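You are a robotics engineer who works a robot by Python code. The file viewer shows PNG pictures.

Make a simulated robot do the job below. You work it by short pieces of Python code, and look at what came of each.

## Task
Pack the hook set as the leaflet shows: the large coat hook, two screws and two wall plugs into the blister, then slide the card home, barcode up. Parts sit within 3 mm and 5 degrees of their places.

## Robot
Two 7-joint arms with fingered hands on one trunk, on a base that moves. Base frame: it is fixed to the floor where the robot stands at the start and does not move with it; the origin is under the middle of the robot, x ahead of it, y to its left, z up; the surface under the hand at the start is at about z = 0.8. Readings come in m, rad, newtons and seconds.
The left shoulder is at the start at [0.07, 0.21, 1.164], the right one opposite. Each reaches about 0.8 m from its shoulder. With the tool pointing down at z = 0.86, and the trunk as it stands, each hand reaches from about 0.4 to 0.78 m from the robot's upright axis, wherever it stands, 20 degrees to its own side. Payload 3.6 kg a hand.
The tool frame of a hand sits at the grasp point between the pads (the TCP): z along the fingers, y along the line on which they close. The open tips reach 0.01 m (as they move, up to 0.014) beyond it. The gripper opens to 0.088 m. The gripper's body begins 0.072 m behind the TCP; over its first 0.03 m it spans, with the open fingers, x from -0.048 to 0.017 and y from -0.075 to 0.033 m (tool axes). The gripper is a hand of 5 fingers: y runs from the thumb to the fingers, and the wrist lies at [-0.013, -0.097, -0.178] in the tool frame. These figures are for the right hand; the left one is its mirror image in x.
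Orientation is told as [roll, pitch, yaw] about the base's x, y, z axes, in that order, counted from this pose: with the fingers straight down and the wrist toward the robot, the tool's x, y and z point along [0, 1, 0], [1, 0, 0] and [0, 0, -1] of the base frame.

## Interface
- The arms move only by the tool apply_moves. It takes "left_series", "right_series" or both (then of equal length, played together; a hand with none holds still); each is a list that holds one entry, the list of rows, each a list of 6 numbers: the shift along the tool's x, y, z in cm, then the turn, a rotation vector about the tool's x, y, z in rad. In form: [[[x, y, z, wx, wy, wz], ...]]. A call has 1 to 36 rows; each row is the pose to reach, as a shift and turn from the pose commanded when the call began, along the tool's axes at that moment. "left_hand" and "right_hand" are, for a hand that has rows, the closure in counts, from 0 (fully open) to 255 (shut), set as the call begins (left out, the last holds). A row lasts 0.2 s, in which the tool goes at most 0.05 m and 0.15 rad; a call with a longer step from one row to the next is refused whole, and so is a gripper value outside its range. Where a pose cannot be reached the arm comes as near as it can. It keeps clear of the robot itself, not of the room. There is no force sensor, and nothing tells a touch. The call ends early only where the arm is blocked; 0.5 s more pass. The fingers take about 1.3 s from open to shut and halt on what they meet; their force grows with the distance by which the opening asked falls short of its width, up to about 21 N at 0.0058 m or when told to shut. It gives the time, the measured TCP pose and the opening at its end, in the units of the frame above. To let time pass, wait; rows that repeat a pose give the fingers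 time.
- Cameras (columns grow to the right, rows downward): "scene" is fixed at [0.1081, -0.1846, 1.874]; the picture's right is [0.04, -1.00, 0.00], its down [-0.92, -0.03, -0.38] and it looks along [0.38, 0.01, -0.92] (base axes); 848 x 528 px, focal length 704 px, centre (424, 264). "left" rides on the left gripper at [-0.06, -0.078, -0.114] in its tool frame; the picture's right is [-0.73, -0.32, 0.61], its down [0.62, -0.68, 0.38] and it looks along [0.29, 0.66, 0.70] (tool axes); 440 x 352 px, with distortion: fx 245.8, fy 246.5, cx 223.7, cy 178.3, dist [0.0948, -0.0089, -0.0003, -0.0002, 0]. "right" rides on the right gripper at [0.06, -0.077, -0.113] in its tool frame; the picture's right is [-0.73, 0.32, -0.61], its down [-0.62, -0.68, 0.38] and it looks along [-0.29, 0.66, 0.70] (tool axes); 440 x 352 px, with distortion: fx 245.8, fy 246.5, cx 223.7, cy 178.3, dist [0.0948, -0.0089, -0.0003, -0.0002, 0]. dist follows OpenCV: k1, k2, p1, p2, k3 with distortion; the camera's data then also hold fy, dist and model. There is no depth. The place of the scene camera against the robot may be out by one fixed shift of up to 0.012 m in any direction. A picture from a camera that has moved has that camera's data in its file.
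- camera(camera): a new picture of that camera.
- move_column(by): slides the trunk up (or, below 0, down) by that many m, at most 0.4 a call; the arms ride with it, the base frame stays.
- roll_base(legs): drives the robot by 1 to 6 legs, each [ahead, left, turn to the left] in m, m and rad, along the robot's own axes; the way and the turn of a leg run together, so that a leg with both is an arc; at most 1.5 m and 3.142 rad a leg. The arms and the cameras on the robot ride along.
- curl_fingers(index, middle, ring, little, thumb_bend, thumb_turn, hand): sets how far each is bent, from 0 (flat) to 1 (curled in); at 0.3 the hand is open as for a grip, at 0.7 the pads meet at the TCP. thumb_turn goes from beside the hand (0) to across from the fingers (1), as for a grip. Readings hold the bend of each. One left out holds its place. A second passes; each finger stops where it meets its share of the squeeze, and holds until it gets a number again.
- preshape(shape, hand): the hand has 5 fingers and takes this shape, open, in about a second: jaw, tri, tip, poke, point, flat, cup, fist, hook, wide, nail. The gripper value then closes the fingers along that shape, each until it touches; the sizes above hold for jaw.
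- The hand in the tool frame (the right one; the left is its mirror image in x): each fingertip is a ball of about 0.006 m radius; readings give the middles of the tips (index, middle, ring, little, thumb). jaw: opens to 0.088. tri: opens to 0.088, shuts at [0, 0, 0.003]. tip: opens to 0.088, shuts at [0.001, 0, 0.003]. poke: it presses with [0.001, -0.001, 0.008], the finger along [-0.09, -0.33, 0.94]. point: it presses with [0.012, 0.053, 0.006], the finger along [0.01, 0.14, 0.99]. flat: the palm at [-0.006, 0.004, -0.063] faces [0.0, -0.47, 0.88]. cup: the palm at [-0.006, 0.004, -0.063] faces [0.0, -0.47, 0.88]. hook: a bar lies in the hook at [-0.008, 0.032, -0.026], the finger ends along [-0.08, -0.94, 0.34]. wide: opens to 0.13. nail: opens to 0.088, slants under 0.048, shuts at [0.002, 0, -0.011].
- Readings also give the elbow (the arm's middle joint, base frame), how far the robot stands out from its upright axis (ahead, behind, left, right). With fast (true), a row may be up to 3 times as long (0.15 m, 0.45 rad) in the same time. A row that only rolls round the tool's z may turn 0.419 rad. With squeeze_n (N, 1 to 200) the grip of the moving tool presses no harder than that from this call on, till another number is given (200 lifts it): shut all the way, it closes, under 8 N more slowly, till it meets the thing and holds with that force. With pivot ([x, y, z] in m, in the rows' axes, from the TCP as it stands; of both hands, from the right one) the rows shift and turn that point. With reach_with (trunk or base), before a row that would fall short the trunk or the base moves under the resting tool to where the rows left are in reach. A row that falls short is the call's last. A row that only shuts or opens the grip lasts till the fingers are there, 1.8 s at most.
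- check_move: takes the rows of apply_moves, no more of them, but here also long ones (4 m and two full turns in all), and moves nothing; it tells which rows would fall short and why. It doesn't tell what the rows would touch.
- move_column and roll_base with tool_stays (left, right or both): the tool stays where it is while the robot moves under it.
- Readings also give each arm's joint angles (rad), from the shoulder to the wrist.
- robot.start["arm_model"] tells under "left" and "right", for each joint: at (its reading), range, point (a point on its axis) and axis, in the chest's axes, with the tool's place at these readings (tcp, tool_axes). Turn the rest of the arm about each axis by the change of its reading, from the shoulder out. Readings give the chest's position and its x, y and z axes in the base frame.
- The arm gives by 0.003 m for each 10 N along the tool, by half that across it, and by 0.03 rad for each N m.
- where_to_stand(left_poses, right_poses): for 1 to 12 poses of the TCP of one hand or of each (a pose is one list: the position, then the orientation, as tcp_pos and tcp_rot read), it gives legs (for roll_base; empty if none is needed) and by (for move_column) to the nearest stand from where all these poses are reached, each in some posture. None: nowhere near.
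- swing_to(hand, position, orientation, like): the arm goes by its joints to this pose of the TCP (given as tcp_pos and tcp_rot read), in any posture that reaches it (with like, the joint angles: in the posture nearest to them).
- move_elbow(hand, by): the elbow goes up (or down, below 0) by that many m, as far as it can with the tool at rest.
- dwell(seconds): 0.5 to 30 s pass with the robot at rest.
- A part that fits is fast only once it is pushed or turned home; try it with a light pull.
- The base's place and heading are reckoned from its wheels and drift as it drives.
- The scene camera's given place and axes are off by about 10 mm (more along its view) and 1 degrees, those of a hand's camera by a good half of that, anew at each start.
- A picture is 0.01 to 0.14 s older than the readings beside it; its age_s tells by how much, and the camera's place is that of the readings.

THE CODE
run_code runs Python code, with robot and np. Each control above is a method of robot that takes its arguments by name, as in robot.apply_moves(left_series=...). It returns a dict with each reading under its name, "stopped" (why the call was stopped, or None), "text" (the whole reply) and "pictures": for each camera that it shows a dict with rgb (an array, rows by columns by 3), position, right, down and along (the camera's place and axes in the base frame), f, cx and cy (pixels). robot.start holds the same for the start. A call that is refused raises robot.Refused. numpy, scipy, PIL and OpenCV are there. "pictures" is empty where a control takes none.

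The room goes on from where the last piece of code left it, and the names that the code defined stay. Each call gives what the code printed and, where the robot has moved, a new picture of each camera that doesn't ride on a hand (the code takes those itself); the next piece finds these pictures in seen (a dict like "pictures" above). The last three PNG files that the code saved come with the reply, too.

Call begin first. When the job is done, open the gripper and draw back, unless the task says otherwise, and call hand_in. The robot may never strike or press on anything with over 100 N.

Request:
begin()

```text
The code runs in /workdir/runs/start0.
clock: 0.0
left_tcp_pos: [0.5105, 0.1718, 1.1773]
left_tcp_rot: [-0.001, 0.0, 0.001]
left_finger_gap: 0.0879
left_shape: jaw
left_bend: [0.3, 0.3, 0.3, 0.3, 0.3, 0.97]
left_fingertips: [[-0.0054, 0.0492, 0.002], [0.0092, 0.0503, 0.0031], [0.0228, 0.0502, 0.0005], [0.036, 0.0477, -0.0165], [-0.0007, -0.0497, 0.0004]]
left_joint angles: [-0.497, 2.429, 0.846, 1.922, 1.749, -1.066, 1.045]
left_elbow: [0.2062, 0.3918, 1.3736]
right_tcp_pos: [0.5381, -0.1825, 1.1083]
right_tcp_rot: [0.001, 0.003, 0.0]
right_finger_gap: 0.0875
right_shape: jaw
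right_bend: [0.3, 0.3, 0.3, 0.3, 0.3, 0.97]
right_fingertips: [[0.0052, 0.0495, 0.0019], [-0.009, 0.0502, 0.0032], [-0.023, 0.0503, 0.0], [-0.0363, 0.0476, -0.0168], [-0.0002, -0.0499, 0.0005]]
right_joint angles: [1.887, 0.894, -1.562, 1.929, -1.854, 1.412, -2.082]
right_elbow: [0.2736, -0.4342, 1.2326]
trunk travel left (down, up): [-0.7, 0.24]
robot x, y, heading: [0.0004, 0.0019, 0.006]
stands out: [0.602, 0.267, 0.471, 0.495]
chest position: [0.0035, 0.0018, 1.1643]
chest axes: [[1.0, 0.0, -0.0027], [0.0, 1.0, 0.0001], [0.0027, -0.0001, 1.0]]
at 0 s; pictures: scene
```

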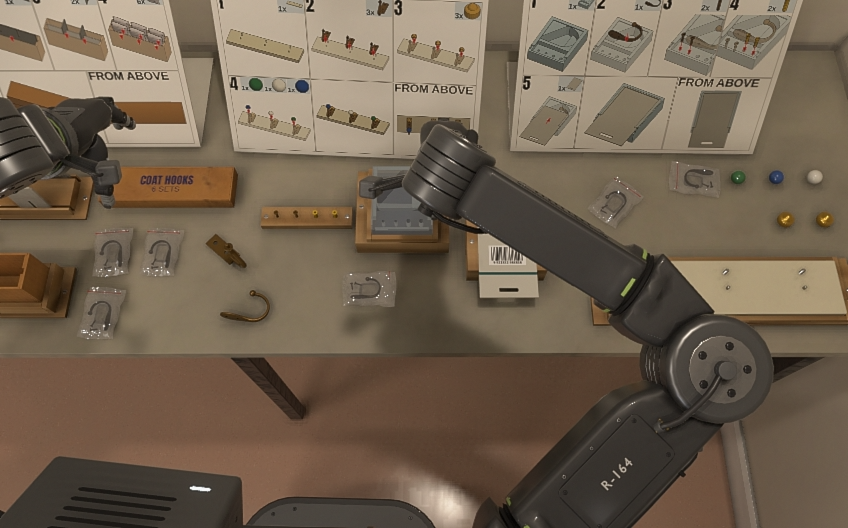

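```python
from PIL import Image
import cv2
print(robot.start.keys())
print(robot.start['arm_model'])
def save(p,name,scale=1,crop=None):
    im=Image.fromarray(np.asarray(p['rgb']).astype(np.uint8))
    if crop: im=im.crop(crop)
    if scale!=1: im=im.resize((int(im.width*scale),int(im.height*scale)),Image.LANCZOS)
    im.save(name)
r=robot.camera(camera='scene'); S=r['pictures']['scene']
print({k:v for k,v in S.items() if k!='rgb'})
save(S,'a.png',4,(490,0,810,170))
r=robot.camera(camera='right'); R=r['pictures']['right']; save(R,'r.png',2)
print({k:v for k,v in R.items() if k!='rgb'})
r=robot.camera(camera='left'); L=r['pictures']['left']; save(L,'l.png',2)
```

```text
dict_keys(['stopped', 'text', 'clock', 'left_tcp_pos', 'left_tcp_rot', 'left_finger_gap', 'left_shape', 'left_bend', 'left_fingertips', 'left_joint angles', 'left_elbow', 'right_tcp_pos', 'right_tcp_rot', 'right_finger_gap', 'right_shape', 'right_bend', 'right_fingertips', 'right_joint angles', 'right_elbow', 'trunk travel left (down, up)', 'robot x, y, heading', 'stands out', 'chest position', 'chest axes', 'pictures', 'arm_model'])
{'left': {'at': [-0.49742, 2.42932, 0.84666, 1.92073, 1.74952, -1.06587, 1.04598], 'range': [[-1.15192, 2.96706], [-0.40143, 2.56563], [-2.56563, 2.56563], [0.03491, 2.51327], [-2.86234, 2.86234], [-1.41372, 1.41372], [-3.00197, 3.00197]], 'point': [[0.0669, 0.1425, 0.0003], [0.0669, 0.2104, 0.0003], [0.1, 0.2706, 0.0616], [0.2009, 0.3944, 0.208], [0.2787, 0.3361, 0.2163], [0.406, 0.1863, 0.1927], [0.4393, 0.1863, 0.149]], 'axis': [[0.0, -1.0, 0.0001], [0.8801, -0.0001, -0.4748], [-0.3593, -0.6536, -0.6661], [0.4537, 0.5013, -0.7367], [-0.6428, 0.7567, 0.119], [-0.688, -0.5021, -0.524], [-0.6057, -0.0005, 0.7957]], 'slides': [False, False, False, False, False, False, False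], 'tcp': [0.5038, 0.1737, 0.0154], 'tool_axes': [[-0.0012, 1.0, -0.0003], [1.0, 0.0012, 0.0048], [0.0048, -0.0003, -1.0]]}, 'right': {'at': [1.88722, 0.89291, -1.5619, 1.92929, -1.85406, 1.41267, -2.0827], 'range': [[-1.15192, 2.96706], [-0.40143, 2.56563], [-2.56563, 2.56563], [0.03491, 2.51327], [-2.86234, 2.86234], [-1.41372, 1.41372], [-3.00197, 3.00197]], 'point': [[0.0669, -0.1422, 0.0003], [0.0669, -0.2101, 0.0004], [0.1217, -0.2818, 0.0185], [0.271, -0.4308, 0.0681], [0.3396, -0.3654, 0.0917], [0.4349, -0.195, 0.1249], [0.4681, -0.195, 0.081]], 'axis': [[0.0, -1.0, 0.0001], [0.3137, -0.0001, -0.9495], [0.5955, -0.7788, 0.1969], [-0.3203, -0.0055, 0.9473], [0.481, 0.8606, 0.1676], [-0.6941, 0.4905, -0.5269], [0.6047, 0.0002, -0.7964]], 'slides': [False, False, False, False, False, False, False], 'tcp': [0.5324, -0.1824, -0.0526], 'tool_axes': [[0.0005, 1.0, 0.0006], [1.0, -0.0005, 0.0037], [0.0037, 0.0006, -1.0]]}}
{'position': array([ 0.1081, -0.1846,  1.874 ]), 'right': array([ 0.0353, -0.9994,  0.    ]), 'down': array([-0.9239, -0.0326, -0.3813]), 'along': array([ 0.381 ,  0.0134, -0.9245]), 'f': 703.7, 'cx': 424.0, 'cy': 264.0, 'age_s': 0.091}
{'position': array([ 0.4598, -0.1236,  1.2221]), 'right': array([ 0.3229, -0.7266,  0.6066]), 'down': array([-0.6826, -0.6227, -0.3825]), 'along': array([ 0.6556, -0.2906, -0.697 ]), 'f': 245.8, 'cx': 223.7, 'cy': 178.3, 'fy': 246.5, 'dist': array([ 0.0948, -0.0089, -0.0003, -0.0002,  0.    ]), 'model': 'radial', 'age_s': 0.094}
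at 0 s; pictures: a.png, r.png, l.png
```

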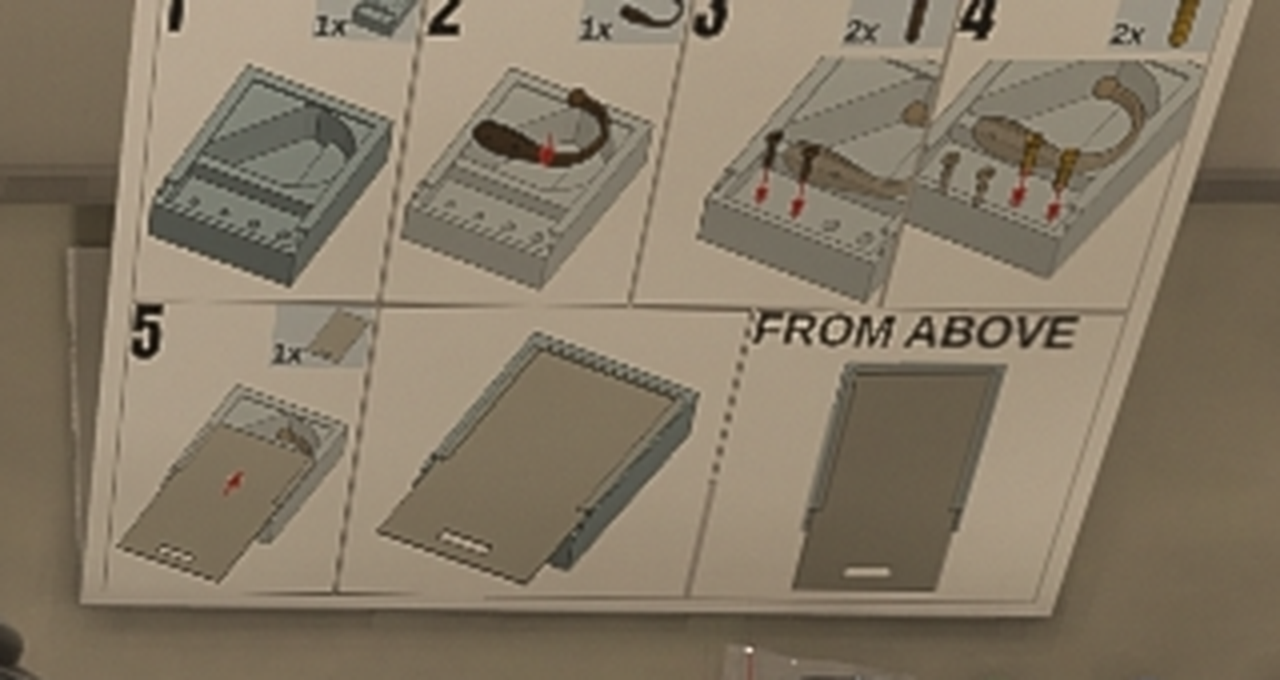

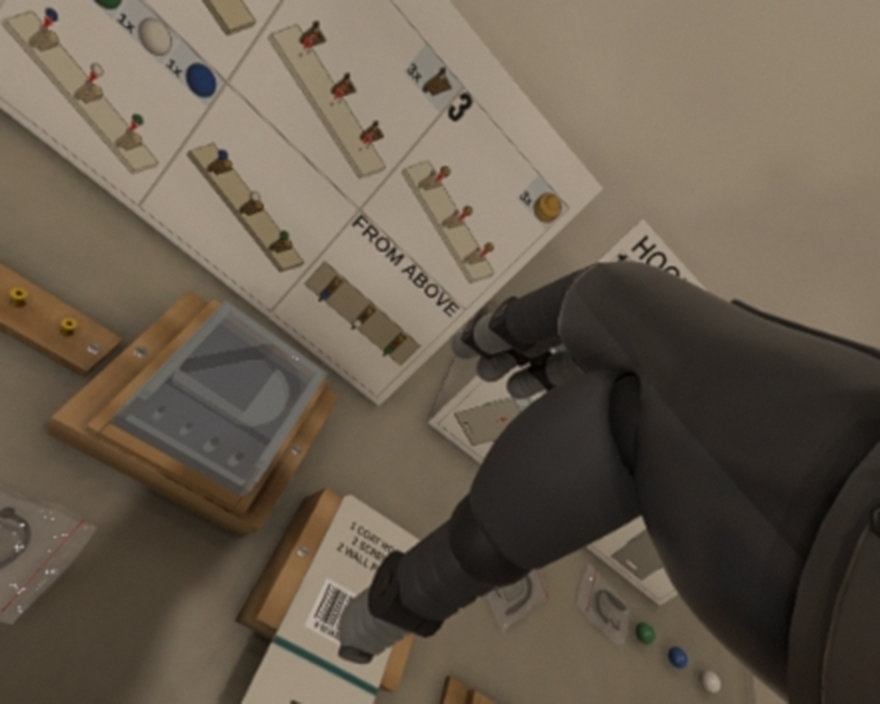

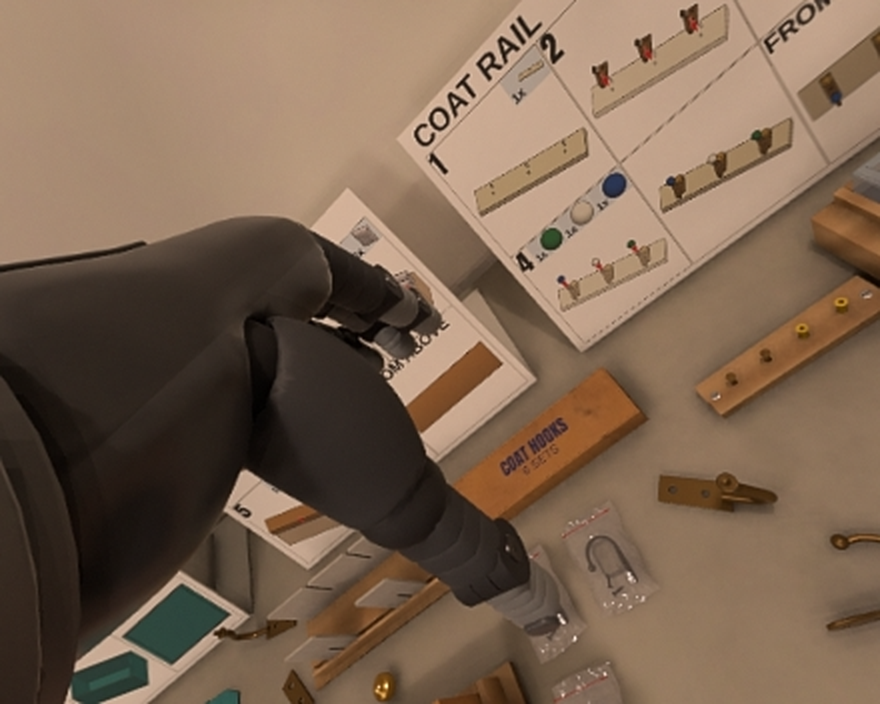

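```python
from scipy.spatial.transform import Rotation as Rot
np.set_printoptions(precision=4,suppress=True,linewidth=160)
R0=np.array([[0,1,0],[1,0,0],[0,0,-1]],float).T
def rpy2R(rpy): return Rot.from_euler('xyz',rpy).as_matrix()@R0
def R2rpy(R): return Rot.from_matrix(R@R0.T).as_euler('xyz')
def camK(p):
    return np.array([[p['f'],0,p['cx']],[0,p.get('fy',p['f']),p['cy']],[0,0,1]]), np.array(p.get('dist',np.zeros(5)),float)
def camR(p): return np.array([p['right'],p['down'],p['along']])
def ray(p,u,v):
    K,d=camK(p)
    n=cv2.undistortPoints(np.array([[[u,v]]],float),K,d)[0,0]
    w=camR(p).T@np.array([n[0],n[1],1.]); return w/np.linalg.norm(w)
def hit(p,u,v,z):
    w=ray(p,u,v); o=np.array(p['position']); return o+w*(z-o[2])/w[2]
def proj(p,X):
    K,d=camK(p); X=np.atleast_2d(X).astype(float)
    Xc=(X-np.array(p['position']))@camR(p).T
    uv,_=cv2.projectPoints(Xc,np.zeros(3),np.zeros(3),K,d); return uv[:,0,:]
def tri(obs):
    A=np.zeros((3,3));b=np.zeros(3)
    for p,u,v in obs:
        w=ray(p,u,v);M=np.eye(3)-np.outer(w,w);A+=M;b+=M@np.array(p['position'])
    X=np.linalg.solve(A,b)
    return X,[ (proj(p,X)[0]-[u,v]).round(1) for p,u,v in obs]
save(S,'a.png',4,(190,140,560,340))
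for n,(u,v) in dict(blister=(403,200),rack=(305,214),hook=(245,308),card=(508,265),bag=(370,290)).items(): print(n,hit(S,u,v,0.8))
print(robot.start['text'])
```

```text
blister [ 0.6681 -0.1289  0.8   ]
rack [0.6355 0.0365 0.8   ]
hook [0.464  0.1162 0.8   ]
card [ 0.5538 -0.3076  0.8   ]
bag [ 0.5019 -0.0829  0.8   ]
clock: 0.0
left_tcp_pos: [0.5105, 0.1718, 1.1773]
left_tcp_rot: [-0.001, 0.0, 0.001]
left_finger_gap: 0.0879
left_shape: jaw
left_bend: [0.3, 0.3, 0.3, 0.3, 0.3, 0.97]
left_fingertips: [[-0.0054, 0.0492, 0.002], [0.0092, 0.0503, 0.0031], [0.0228, 0.0502, 0.0005], [0.036, 0.0477, -0.0165], [-0.0007, -0.0497, 0.0004]]
left_joint angles: [-0.497, 2.429, 0.846, 1.922, 1.749, -1.066, 1.045]
left_elbow: [0.2062, 0.3918, 1.3736]
right_tcp_pos: [0.5381, -0.1825, 1.1083]
right_tcp_rot: [0.001, 0.003, 0.0]
right_finger_gap: 0.0875
right_shape: jaw
right_bend: [0.3, 0.3, 0.3, 0.3, 0.3, 0.97]
right_fingertips: [[0.0052, 0.0495, 0.0019], [-0.009, 0.0502, 0.0032], [-0.023, 0.0503, 0.0], [-0.0363, 0.0476, -0.0168], [-0.0002, -0.0499, 0.0005]]
right_joint angles: [1.887, 0.894, -1.562, 1.929, -1.854, 1.412, -2.082]
right_elbow: [0.2736, -0.4342, 1.2326]
trunk travel left (down, up): [-0.7, 0.24]
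robot x, y, heading: [0.0004, 0.0019, 0.006]
stands out: [0.602, 0.267, 0.471, 0.495]
chest position: [0.0035, 0.0018, 1.1643]
chest axes: [[1.0, 0.0, -0.0027], [0.0, 1.0, 0.0001], [0.0027, -0.0001, 1.0]]
at 0 s; pictures: a.png
```

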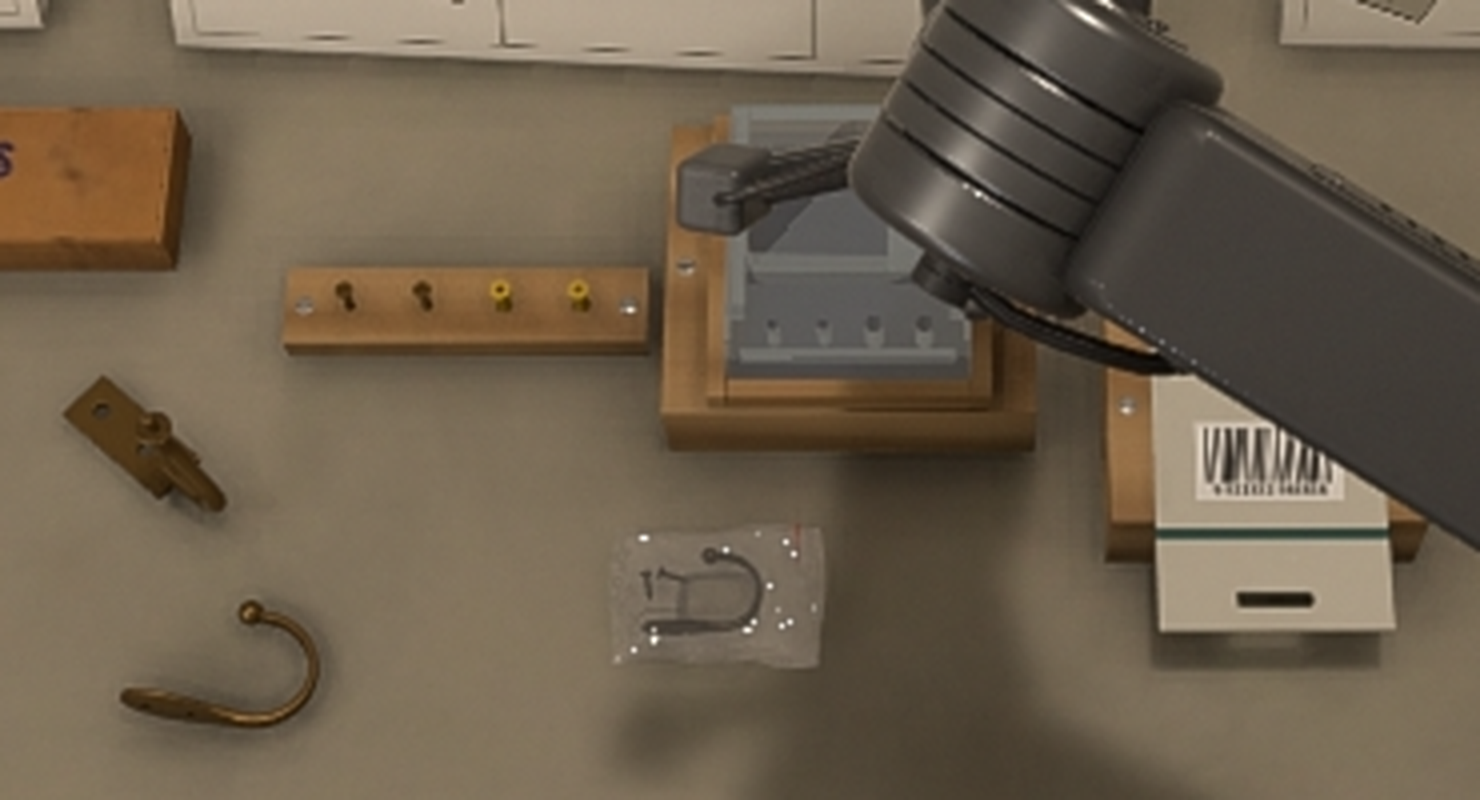

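```python
last=robot.start
def upd(r):
    global last
    if 'right_tcp_pos' in r: last=r
    return r
def pose(h):
    return np.array(last[h+'_tcp_pos']), rpy2R(last[h+'_tcp_rot'])
def rows_to(h,pos,R=None,step=0.04,rstep=0.12,frm=None,minrows=1):
    p0,Rc=pose(h) if frm is None else frm
    if R is None: R=Rc
    d=Rc.T@(np.array(pos)-p0); w=Rot.from_matrix(Rc.T@R).as_rotvec()
    n=int(max(minrows,np.ceil(np.linalg.norm(d)/step),np.ceil(np.linalg.norm(w)/rstep)))
    return [[*(d*100*k/n),*(w*k/n)] for k in range(1,n+1)]
def fl(rows): return [[[float(x) for x in r] for r in rows]]
def status(h):
    p,R=pose(h); print(h,'pos',p,'rpy',np.array(last[h+'_tcp_rot']),'gap',last[h+'_finger_gap'],'t',last['clock'],'stopped',last.get('stopped'))
def goto(h,pos,R=None,step=0.04,rstep=0.12,grip=None,minrows=1,quiet=False,**kw):
    rows=rows_to(h,pos,R,step,rstep,minrows=minrows)
    assert len(rows)<=36,len(rows)
    a={h+'_series':fl(rows)}
    if grip is not None: a[h+'_hand']=int(grip)
    r=upd(robot.apply_moves(**a,**kw))
    if not quiet: status(h)
    return r
def chk(h,pos,R=None):
    rows=rows_to(h,pos,R)
    r=robot.check_move(**{h+'_series':fl(rows)}); print(r['text']); return r
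def cam(n):
    r=robot.camera(camera=n); return r['pictures'][n]
chk('right',[0.48,-0.48,1.11])
r=goto('right',[0.48,-0.48,1.11])
print(r['text']); print(r['pictures'].keys())
R=cam('right'); save(R,'r.png',2)
S=cam('scene'); save(S,'a.png',4,(190,140,560,340))
```

```text
every row is in reach
right fingertips at the last pose, as now bent (base frame): [[0.528, -0.475, 1.109], [0.529, -0.489, 1.108], [0.529, -0.503, 1.111], [0.527, -0.516, 1.127], [0.429, -0.48, 1.11]]
right pos [ 0.4789 -0.4791  1.1123] rpy [0.003 0.003 0.   ] gap 0.0879 t 3.0 stopped None
clock: 3.0
left_tcp_pos: [0.5111, 0.1726, 1.177]
left_tcp_rot: [-0.001, 0.001, 0.001]
left_finger_gap: 0.0879
left_shape: jaw
left_bend: [0.3, 0.3, 0.3, 0.3, 0.3, 0.97]
left_fingertips: [[-0.0054, 0.0492, 0.002], [0.0092, 0.0503, 0.0031], [0.0228, 0.0502, 0.0005], [0.036, 0.0477, -0.0165], [-0.0007, -0.0497, 0.0004]]
left_joint angles: [-0.501, 2.429, 0.845, 1.922, 1.747, -1.063, 1.047]
left_elbow: [0.2067, 0.3948, 1.3724]
right_tcp_pos: [0.4789, -0.4791, 1.1123]
right_tcp_rot: [0.003, 0.003, 0.0]
right_finger_gap: 0.0879
right_shape: jaw
right_bend: [0.3, 0.3, 0.3, 0.3, 0.3, 0.97]
right_fingertips: [[0.0052, 0.0495, 0.0019], [-0.009, 0.0502, 0.0032], [-0.023, 0.0503, 0.0], [-0.0363, 0.0476, -0.0168], [-0.0002, -0.0499, 0.0005]]
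right_joint angles: [2.11, 1.524, -1.733, 1.709, -1.613, 1.306, -2.951]
right_elbow: [0.1095, -0.5161, 1.185]
right joints allow a turn about the tool's z of: [0.349, 0.0]
trunk travel left (down, up): [-0.7, 0.24]
robot x, y, heading: [0.0004, 0.0019, 0.006]
stands out: [0.574, 0.267, 0.47, 0.572]
chest position: [0.0029, -0.0017, 1.1667]
chest axes: [[1.0, 0.0, -0.0021], [0.0, 1.0, 0.0009], [0.0021, -0.0009, 1.0]]
dict_keys([])
at 3 s; pictures: scene, r.png, a.png
```

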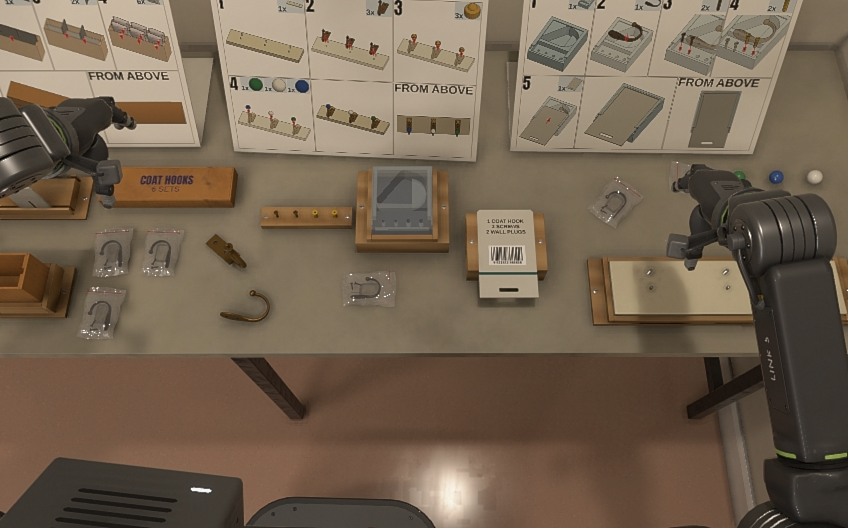

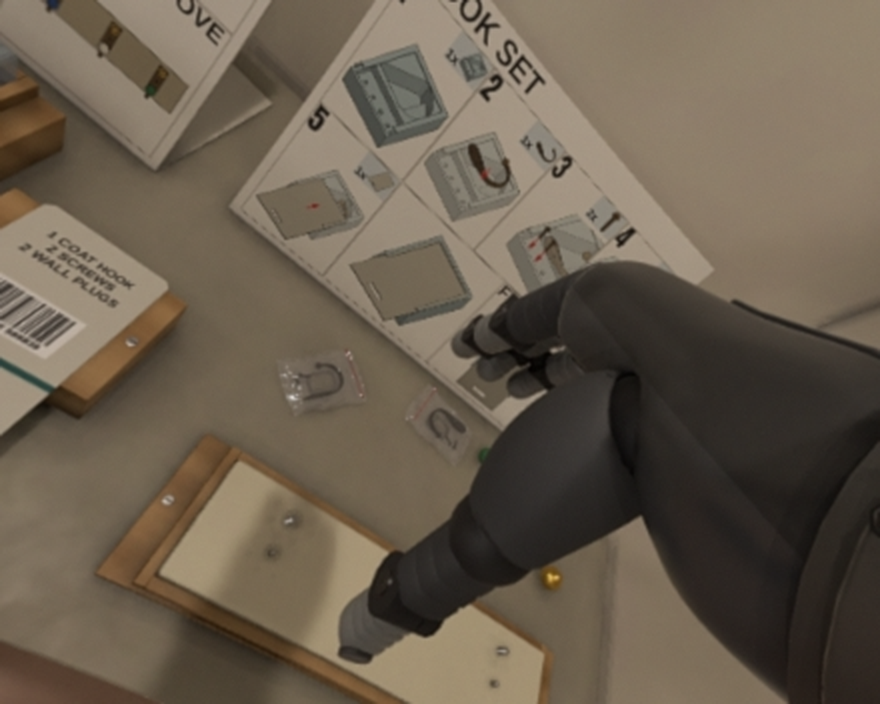

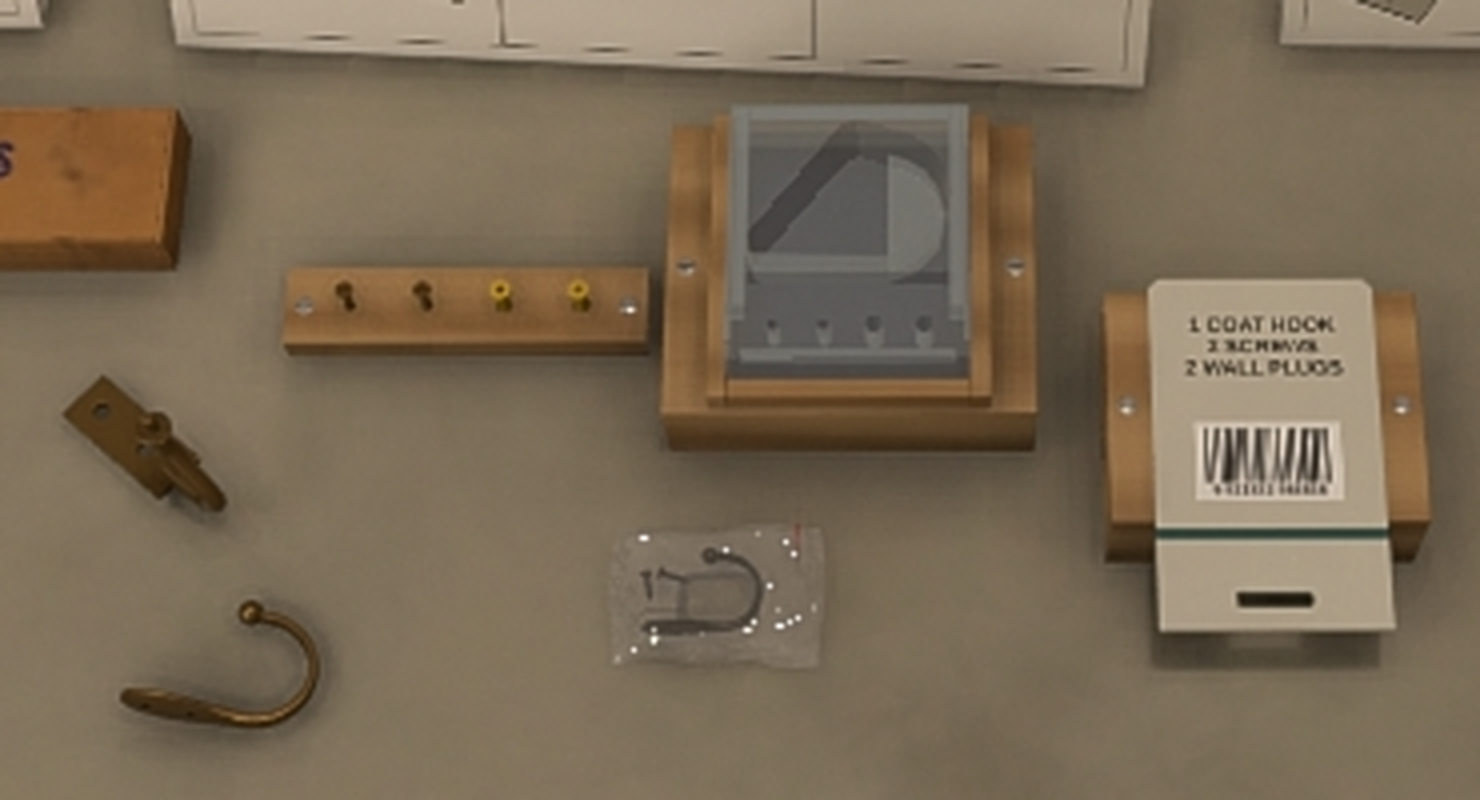

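```python
views=[]
def snap(n,tag=None):
    p=cam(n); p=dict(p); p['cam']=n; p['tag']=tag
    if n!='scene':
        p['tcp'],p['R']=pose(n)
    views.append(p); return p
Rl=rpy2R([0,-0.25,0])
chk('right',[0.62,-0.52,1.04],Rl)
r=goto('right',[0.62,-0.52,1.04],Rl)
R=snap('right'); save(R,'r.png',3)
```

```text
right hand would fall short: row 3, 4, 5 (row 3: joint 7 at its end (1 is at the shoulder); short by 0.011 m and 0.017 rad; another posture of the arm reaches the last pose; with reach_with the robot looks for a place from which the rows are in reach)
right fingertips at the last pose, as now bent (base frame): [[0.668, -0.516, 1.049], [0.669, -0.53, 1.048], [0.668, -0.544, 1.051], [0.663, -0.557, 1.066], [0.572, -0.521, 1.025]]
right pos [ 0.5552 -0.4984  1.0708] rpy [-0.002 -0.131 -0.008] gap 0.088 t 4.1 stopped None
at 4 s; pictures: scene, r.png
```

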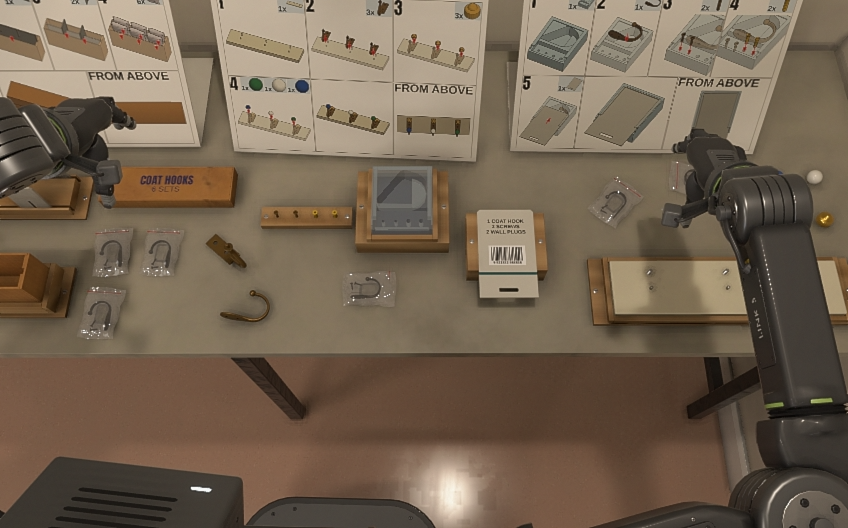

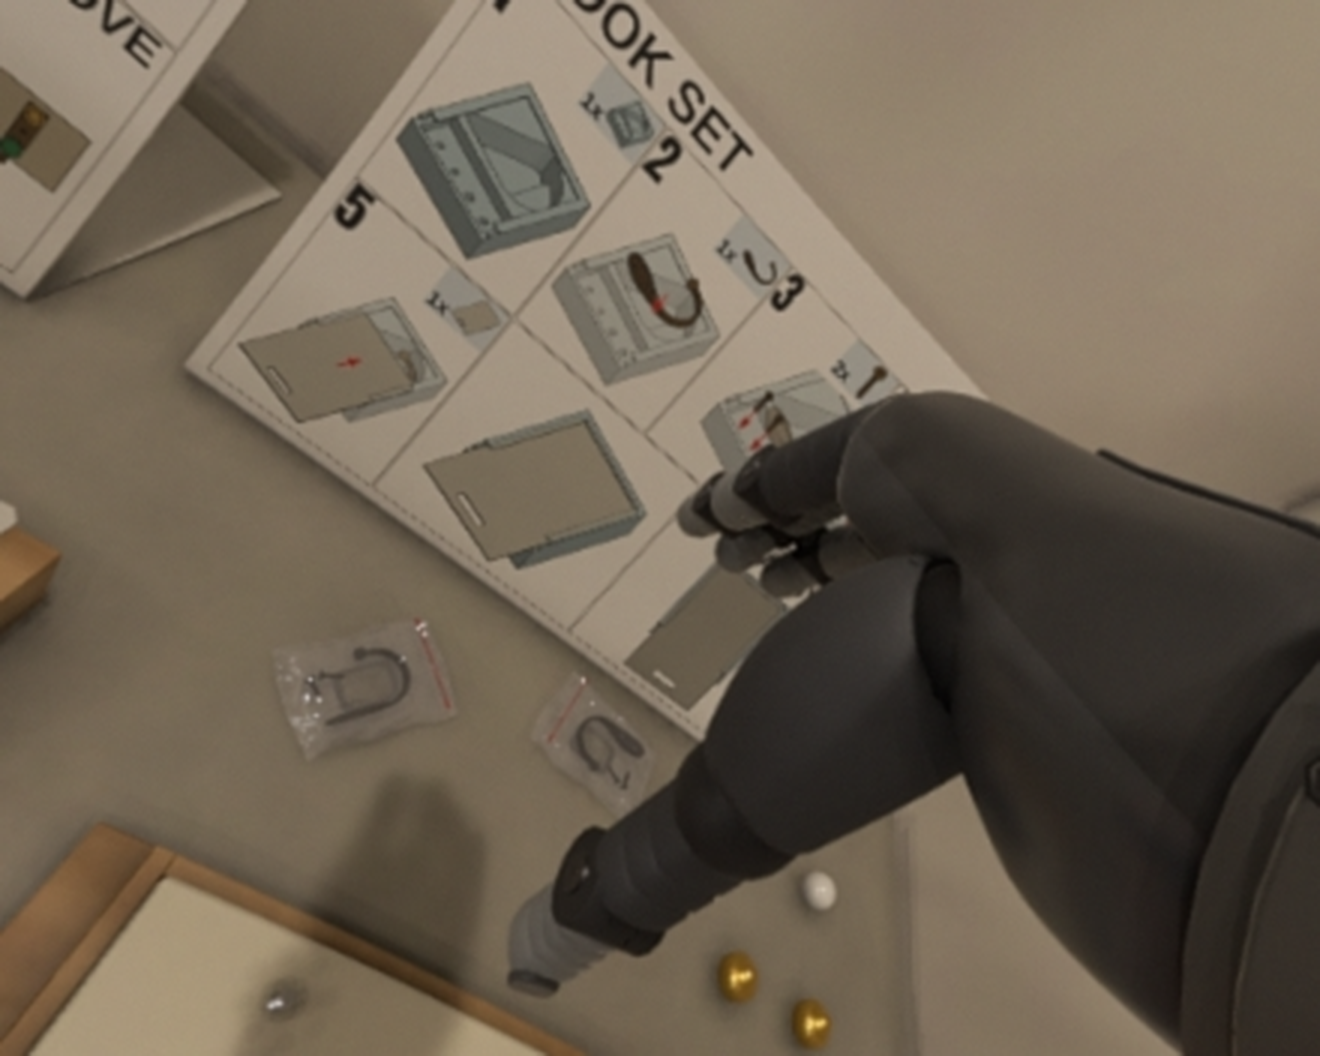

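```python
AM=robot.start['arm_model']
def fk(h,q,chest=None,full=False):
    m=AM[h]; T=np.eye(4); pts=[]
    for i in range(7):
        a=np.array(m['axis'][i]);a=a/np.linalg.norm(a);p=np.array(m['point'][i])
        pts.append((T@np.r_[p,1])[:3])
        Ri=Rot.from_rotvec(a*(q[i]-m['at'][i])).as_matrix()
        Ti=np.eye(4);Ti[:3,:3]=Ri;Ti[:3,3]=p-Ri@p
        T=T@Ti
    p=(T@np.r_[m['tcp'],1])[:3]; R=T[:3,:3]@np.array(m['tool_axes']).T
    cp=np.array(last['chest position']) if chest is None else np.array(chest); cR=np.array(last['chest axes']).T
    if full: return cp+cR@p,cR@R,[cp+cR@x for x in pts]
    return cp+cR@p,cR@R
for h in ['left','right']:
    p,R_=fk(h,last[h+'_joint angles']); print(p,R2rpy(R_),pose(h)[0],last[h+'_tcp_rot'],last[h+'_joint angles'])
from scipy.optimize import least_squares
def ik(h,pos,R,q0,chest=None,wm=0.02):
    lo,hi=np.array(AM[h]['range']).T; mid=(lo+hi)/2; half=(hi-lo)/2
    def f(q):
        p,Rq=fk(h,q,chest)
        return np.r_[(p-pos)*10,Rot.from_matrix(R.T@Rq).as_rotvec()*2,wm*((q-mid)/half)**3]
    s=least_squares(f,np.clip(q0,lo+1e-3,hi-1e-3),bounds=(lo,hi))
    e=np.linalg.norm(s.fun[:6]); q=s.x
    return q,e,np.min(np.minimum(q-lo,hi-q))
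def iks(h,pos,R,chest=None,n=14):
    lo,hi=np.array(AM[h]['range']).T; rng=np.random.default_rng(0); out=[]
    for k in range(n):
        q,e,m=ik(h,np.array(pos),R,rng.uniform(lo,hi),chest)
        if e<0.01 and not any(np.abs(q-o[0]).max()<0.15 for o in out): out.append((q,e,m))
    for q,e,m in sorted(out,key=lambda o:-o[2]):
        print('  ',q.round(2),'margin %.2f'%m,'elbow',fk(h,q,chest,True)[2][3].round(2))
    return out
for h,pos in [('right',[0.63,-0.13,0.87]),('right',[0.62,0.04,0.85]),('right',[0.46,0.11,0.81]),('left',[0.63,-0.13,0.87]),('left',[0.62,0.04,0.85]),('left',[0.46,0.11,0.81])]:
    print(h,pos); iks(h,pos,R0)
```

```text
[0.5068 0.1722 1.1798] [ 0.0001 -0.0022  0.0002] [0.5106 0.1726 1.1773] [-0.001, 0.0, 0.001] [-0.499, 2.428, 0.845, 1.923, 1.747, -1.063, 1.047]
[ 0.5537 -0.4994  1.0736] [-0.0018 -0.134  -0.0086] [ 0.5552 -0.4984  1.0708] [-0.002, -0.131, -0.008] [2.155, 1.393, -2.035, 1.506, -1.574, 0.915, -3.012]
right [0.63, -0.13, 0.87]
   [ 1.54  0.54 -1.9   1.47 -2.22  0.91 -1.88] margin 0.50 elbow [ 0.35 -0.35  1.15]
   [ 1.42  0.56 -1.72  1.47  0.85 -1.    1.18] margin 0.42 elbow [ 0.34 -0.35  1.12]
right [0.62, 0.04, 0.85]
   [ 1.51  0.05 -1.97  1.17 -2.17  0.98 -1.69] margin 0.43 elbow [ 0.38 -0.2   1.14]
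   [ 1.41  0.09 -1.8   1.17  0.85 -1.07  1.37] margin 0.35 elbow [ 0.37 -0.21  1.11]
right [0.46, 0.11, 0.81]
   [ 1.58 -0.15 -2.18  1.58 -2.26  1.18 -1.07] margin 0.23 elbow [ 0.37 -0.14  1.15]
   [ 1.51 -0.1  -2.1   1.58  0.82 -1.24  2.01] margin 0.17 elbow [ 0.37 -0.16  1.14]
left [0.63, -0.13, 0.87]
   [ 1.36 -0.24 -1.67  0.74  0.86 -1.09  1.2 ] margin 0.16 elbow [0.35 0.11 1.1 ]
   [ 1.44 -0.26 -1.87  0.73 -2.09  1.02 -1.88] margin 0.14 elbow [0.36 0.1  1.12]
left [0.62, 0.04, 0.85]
   [ 1.53  0.3  -1.97  1.37 -2.24  0.95 -1.7 ] margin 0.46 elbow [0.37 0.27 1.14]
   [ 1.42  0.33 -1.79  1.37  0.82 -1.04  1.35] margin 0.38 elbow [0.36 0.28 1.11]
left [0.46, 0.11, 0.81]
   [ 1.47  0.66 -2.1   2.07 -2.66  1.18 -1.31] margin 0.20 elbow [0.33 0.38 1.13]
   [ 1.35  0.71 -1.95  2.08  0.46 -1.23  1.73] margin 0.18 elbow [0.31 0.39 1.1 ]
   [-0.02 -0.31 -0.1   2.08 -0.31 -1.41 -0.07] margin 0.00 elbow [0.09 0.11 0.88]
at 4 s; pictures: none, as the robot has not moved
```

```python
r=goto('right',[0.56,-0.25,1.03],R0)
R=snap('right'); save(R,'r1.png',3)
r=goto('right',[0.62,-0.19,0.94],R0)
R=snap('right'); save(R,'r2.png',3)
print(last['right_joint angles'],last['chest position'])
```

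```text
right pos [ 0.559  -0.2503  1.0344] rpy [ 0.004 -0.004  0.   ] gap 0.088 t 6.5 stopped None
right pos [ 0.6192 -0.1916  0.9359] rpy [-0.008  0.001  0.002] gap 0.088 t 8.1 stopped None
[1.838, 0.696, -2.101, 1.625, -2.016, 0.853, -1.965] [0.0035, 0.0009, 1.1615]
at 8 s; pictures: scene, r1.png, r2.png
```

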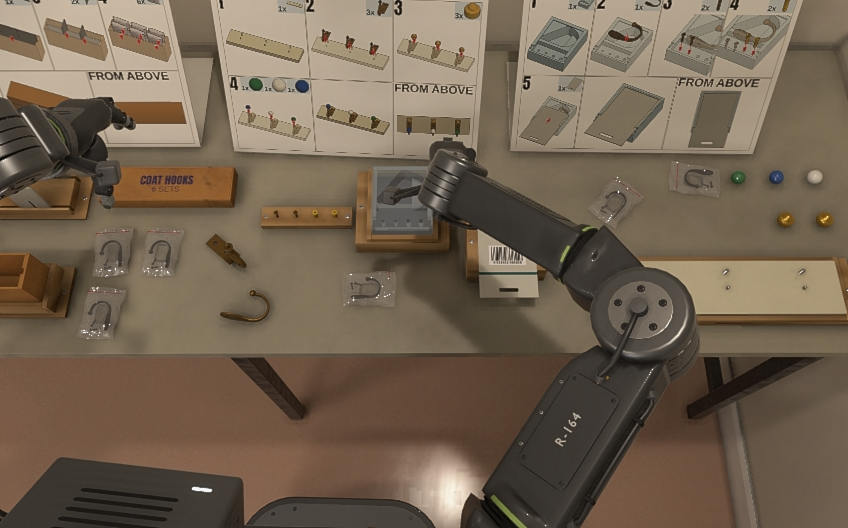

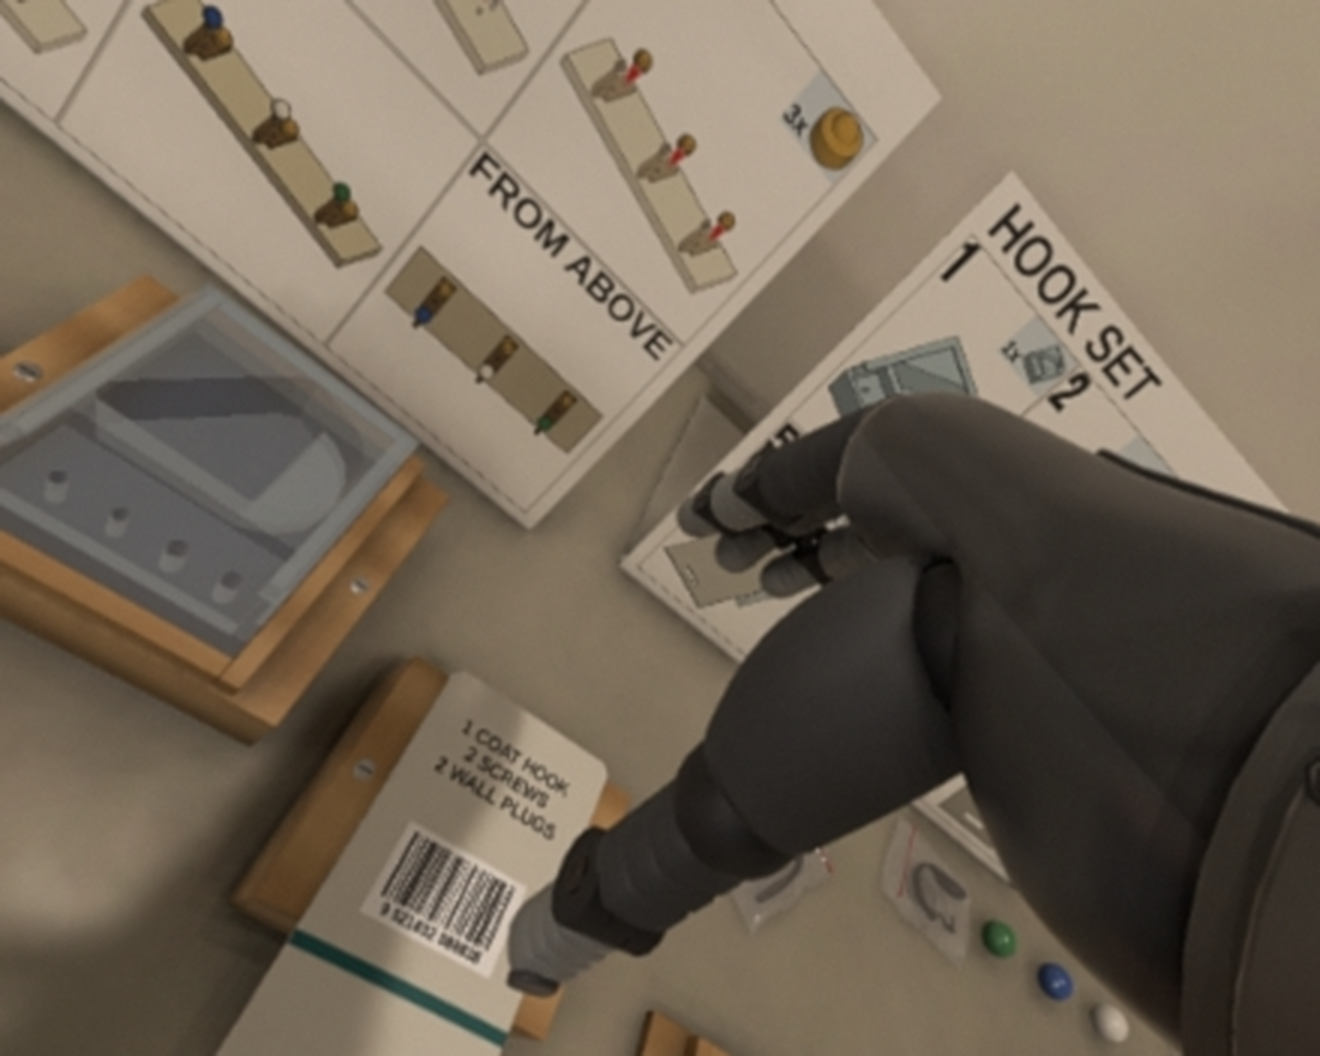

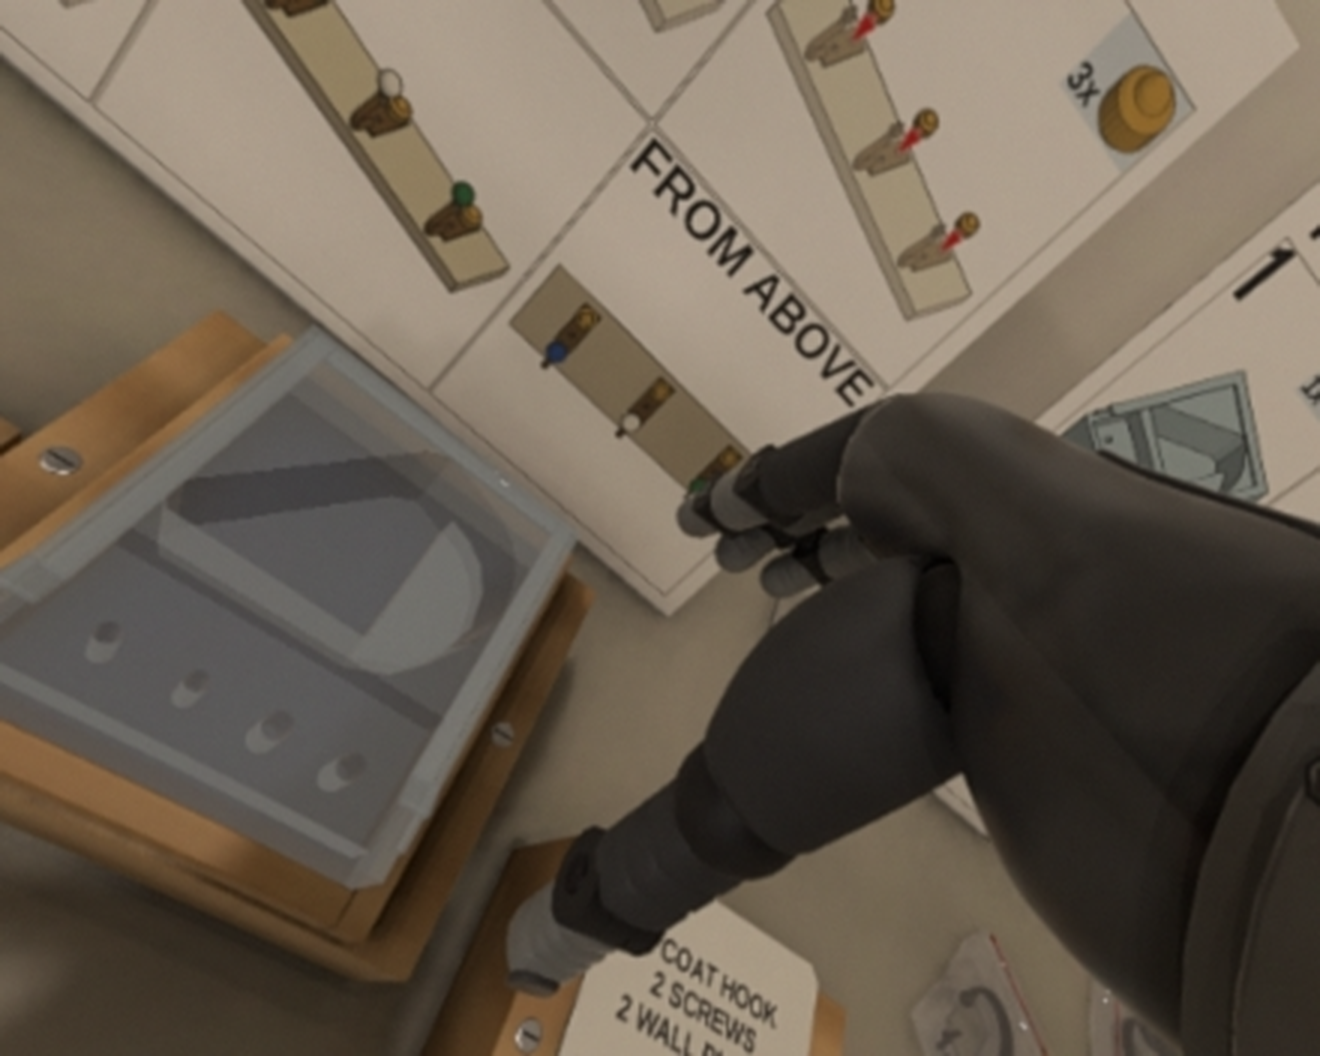

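```python
v1,v2=views[1],views[2]
def P3(v,u,w,s=3): return (v,(u+.5)/s-.5,(w+.5)/s-.5)
def PS(u,w,s=4,o=(190,140)): return (S,(u+.5)/s-.5+o[0],(w+.5)/s-.5+o[1])
for n,a,b,c in [('screwL',(27,372),(60,461),(685,267)),('screwR',(358,586),(503,734),(1015,267)),('cardscrew',(364,769),(529,1036),(1127,406)),('bl_backleft',(213,288),(313,325),(731,105)),('bl_backright',(418,438),(578,535),(969,105)),('hole1',(55,492),(102,648),(772,335)),('hole4',(226,592),(337,777),(924,335))]:
    print(n,tri([P3(v1,*a),P3(v2,*b)]),tri([P3(v1,*a),P3(v2,*b),PS(*c)]))
```

```text
screwL (array([ 0.6297, -0.0697,  0.8383]), [array([ 1.4, -0.2]), array([-2.1,  0.3])]) (array([ 0.6416, -0.061 ,  0.8157]), [array([ 2.3, -0.5]), array([-1.7, -3.5]), array([0.8, 2.1])])
screwR (array([ 0.6356, -0.1996,  0.8341]), [array([ 0.9, -0.8]), array([-1.2,  1.2])]) (array([ 0.6346, -0.1984,  0.8399]), [array([ 1.1, -2.3]), array([0.2, 0.2]), array([0.3, 1.9])])
cardscrew (array([ 0.5745, -0.2456,  0.8361]), [array([ 0.8, -0.6]), array([-1.1,  1.1])]) (array([ 0.5744, -0.2442,  0.8408]), [array([ 1.1, -1.9]), array([0.4, 0.9]), array([-0.1,  1.2])])
bl_backleft (array([ 0.6882, -0.0858,  0.8651]), [array([ 0.2, -0.6]), array([-0.3,  0.8])]) (array([ 0.7112, -0.0763,  0.8358]), [array([ 2.1, -0.3]), array([-2.3, -0.8]), array([0.3, 0.7])])
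bl_backright (array([ 0.6864, -0.178 ,  0.8718]), [array([-0.2,  0.3]), array([ 0.3, -0.4])]) (array([ 0.6957, -0.1782,  0.863 ]), [array([ 1.3, -0.5]), array([-0.4, -3.2]), array([0.9, 2.4])])
hole1 (array([ 0.5994, -0.1054,  0.8384]), [array([ 1.6, -0.3]), array([-2.4,  0.6])]) (array([ 0.6012, -0.1033,  0.8377]), [array([ 1. , -2.4]), array([-3.3, -2.9]), array([2.2, 1.9])])
hole4 (array([ 0.6012, -0.1651,  0.8384]), [array([ 0.8, -0.4]), array([-1.1,  0.7])]) (array([ 0.5985, -0.1637,  0.8498]), [array([-0. , -2.9]), array([-0.2,  0.5]), array([1.2, 1.4])])
at 8 s; pictures: none, as the robot has not moved
```

```python
r=goto('left',[0.50,0.36,1.15],R0)
plist=[([0.60,-0.13,0.94],[0,0,0]),([0.58,-0.16,0.95],[0,0,0.45]),([0.58,-0.08,0.95],[0,0,-0.5]),([0.56,-0.10,0.96],[0,0.3,-0.2]),
       ([0.60,-0.14,0.96],[0.3,0,0.2]),([0.58,-0.12,0.93],[-0.25,-0.25,0.2])]
for i,(p_,e) in enumerate(plist):
    r=goto('right',p_,rpy2R(e))
    robot.dwell(seconds=0.5); upd(robot.dwell(seconds=0.5))
    v=snap('right')
def sheet(vs,name,scale=1.5,cols=3):
    ims=[Image.fromarray(v['rgb']).resize((int(440*scale),int(352*scale)),Image.LANCZOS) for v in vs]
    W,H=ims[0].size; rows=(len(ims)+cols-1)//cols
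    out=Image.new('RGB',(W*cols,H*rows))
    for i,im in enumerate(ims): out.paste(im,((i%cols)*W,(i//cols)*H))
    out.save(name)
sheet(views[-6:],'sheet.png'); print(len(views))
```

```text
left pos [0.4992 0.3619 1.1519] rpy [-0.001  0.001  0.001] gap 0.0879 t 10.4 stopped None
right pos [ 0.6008 -0.1302  0.9394] rpy [-0.002  0.001 -0.006] gap 0.088 t 12.1 stopped None
right pos [ 0.5777 -0.1589  0.9515] rpy [ 0.005 -0.003  0.452] gap 0.088 t 14.4 stopped None
right pos [ 0.5823 -0.0819  0.9504] rpy [ 0.001  0.    -0.498] gap 0.088 t 17.5 stopped None
right pos [ 0.5579 -0.0993  0.9588] rpy [ 0.003  0.301 -0.202] gap 0.088 t 19.8 stopped None
right pos [ 0.5998 -0.1401  0.9593] rpy [ 0.294 -0.001  0.206] gap 0.088 t 22.4 stopped None
right pos [ 0.5816 -0.1191  0.9297] rpy [-0.245 -0.249  0.197] gap 0.088 t 25.0 stopped None
9
at 26 s; pictures: scene, sheet.png
```

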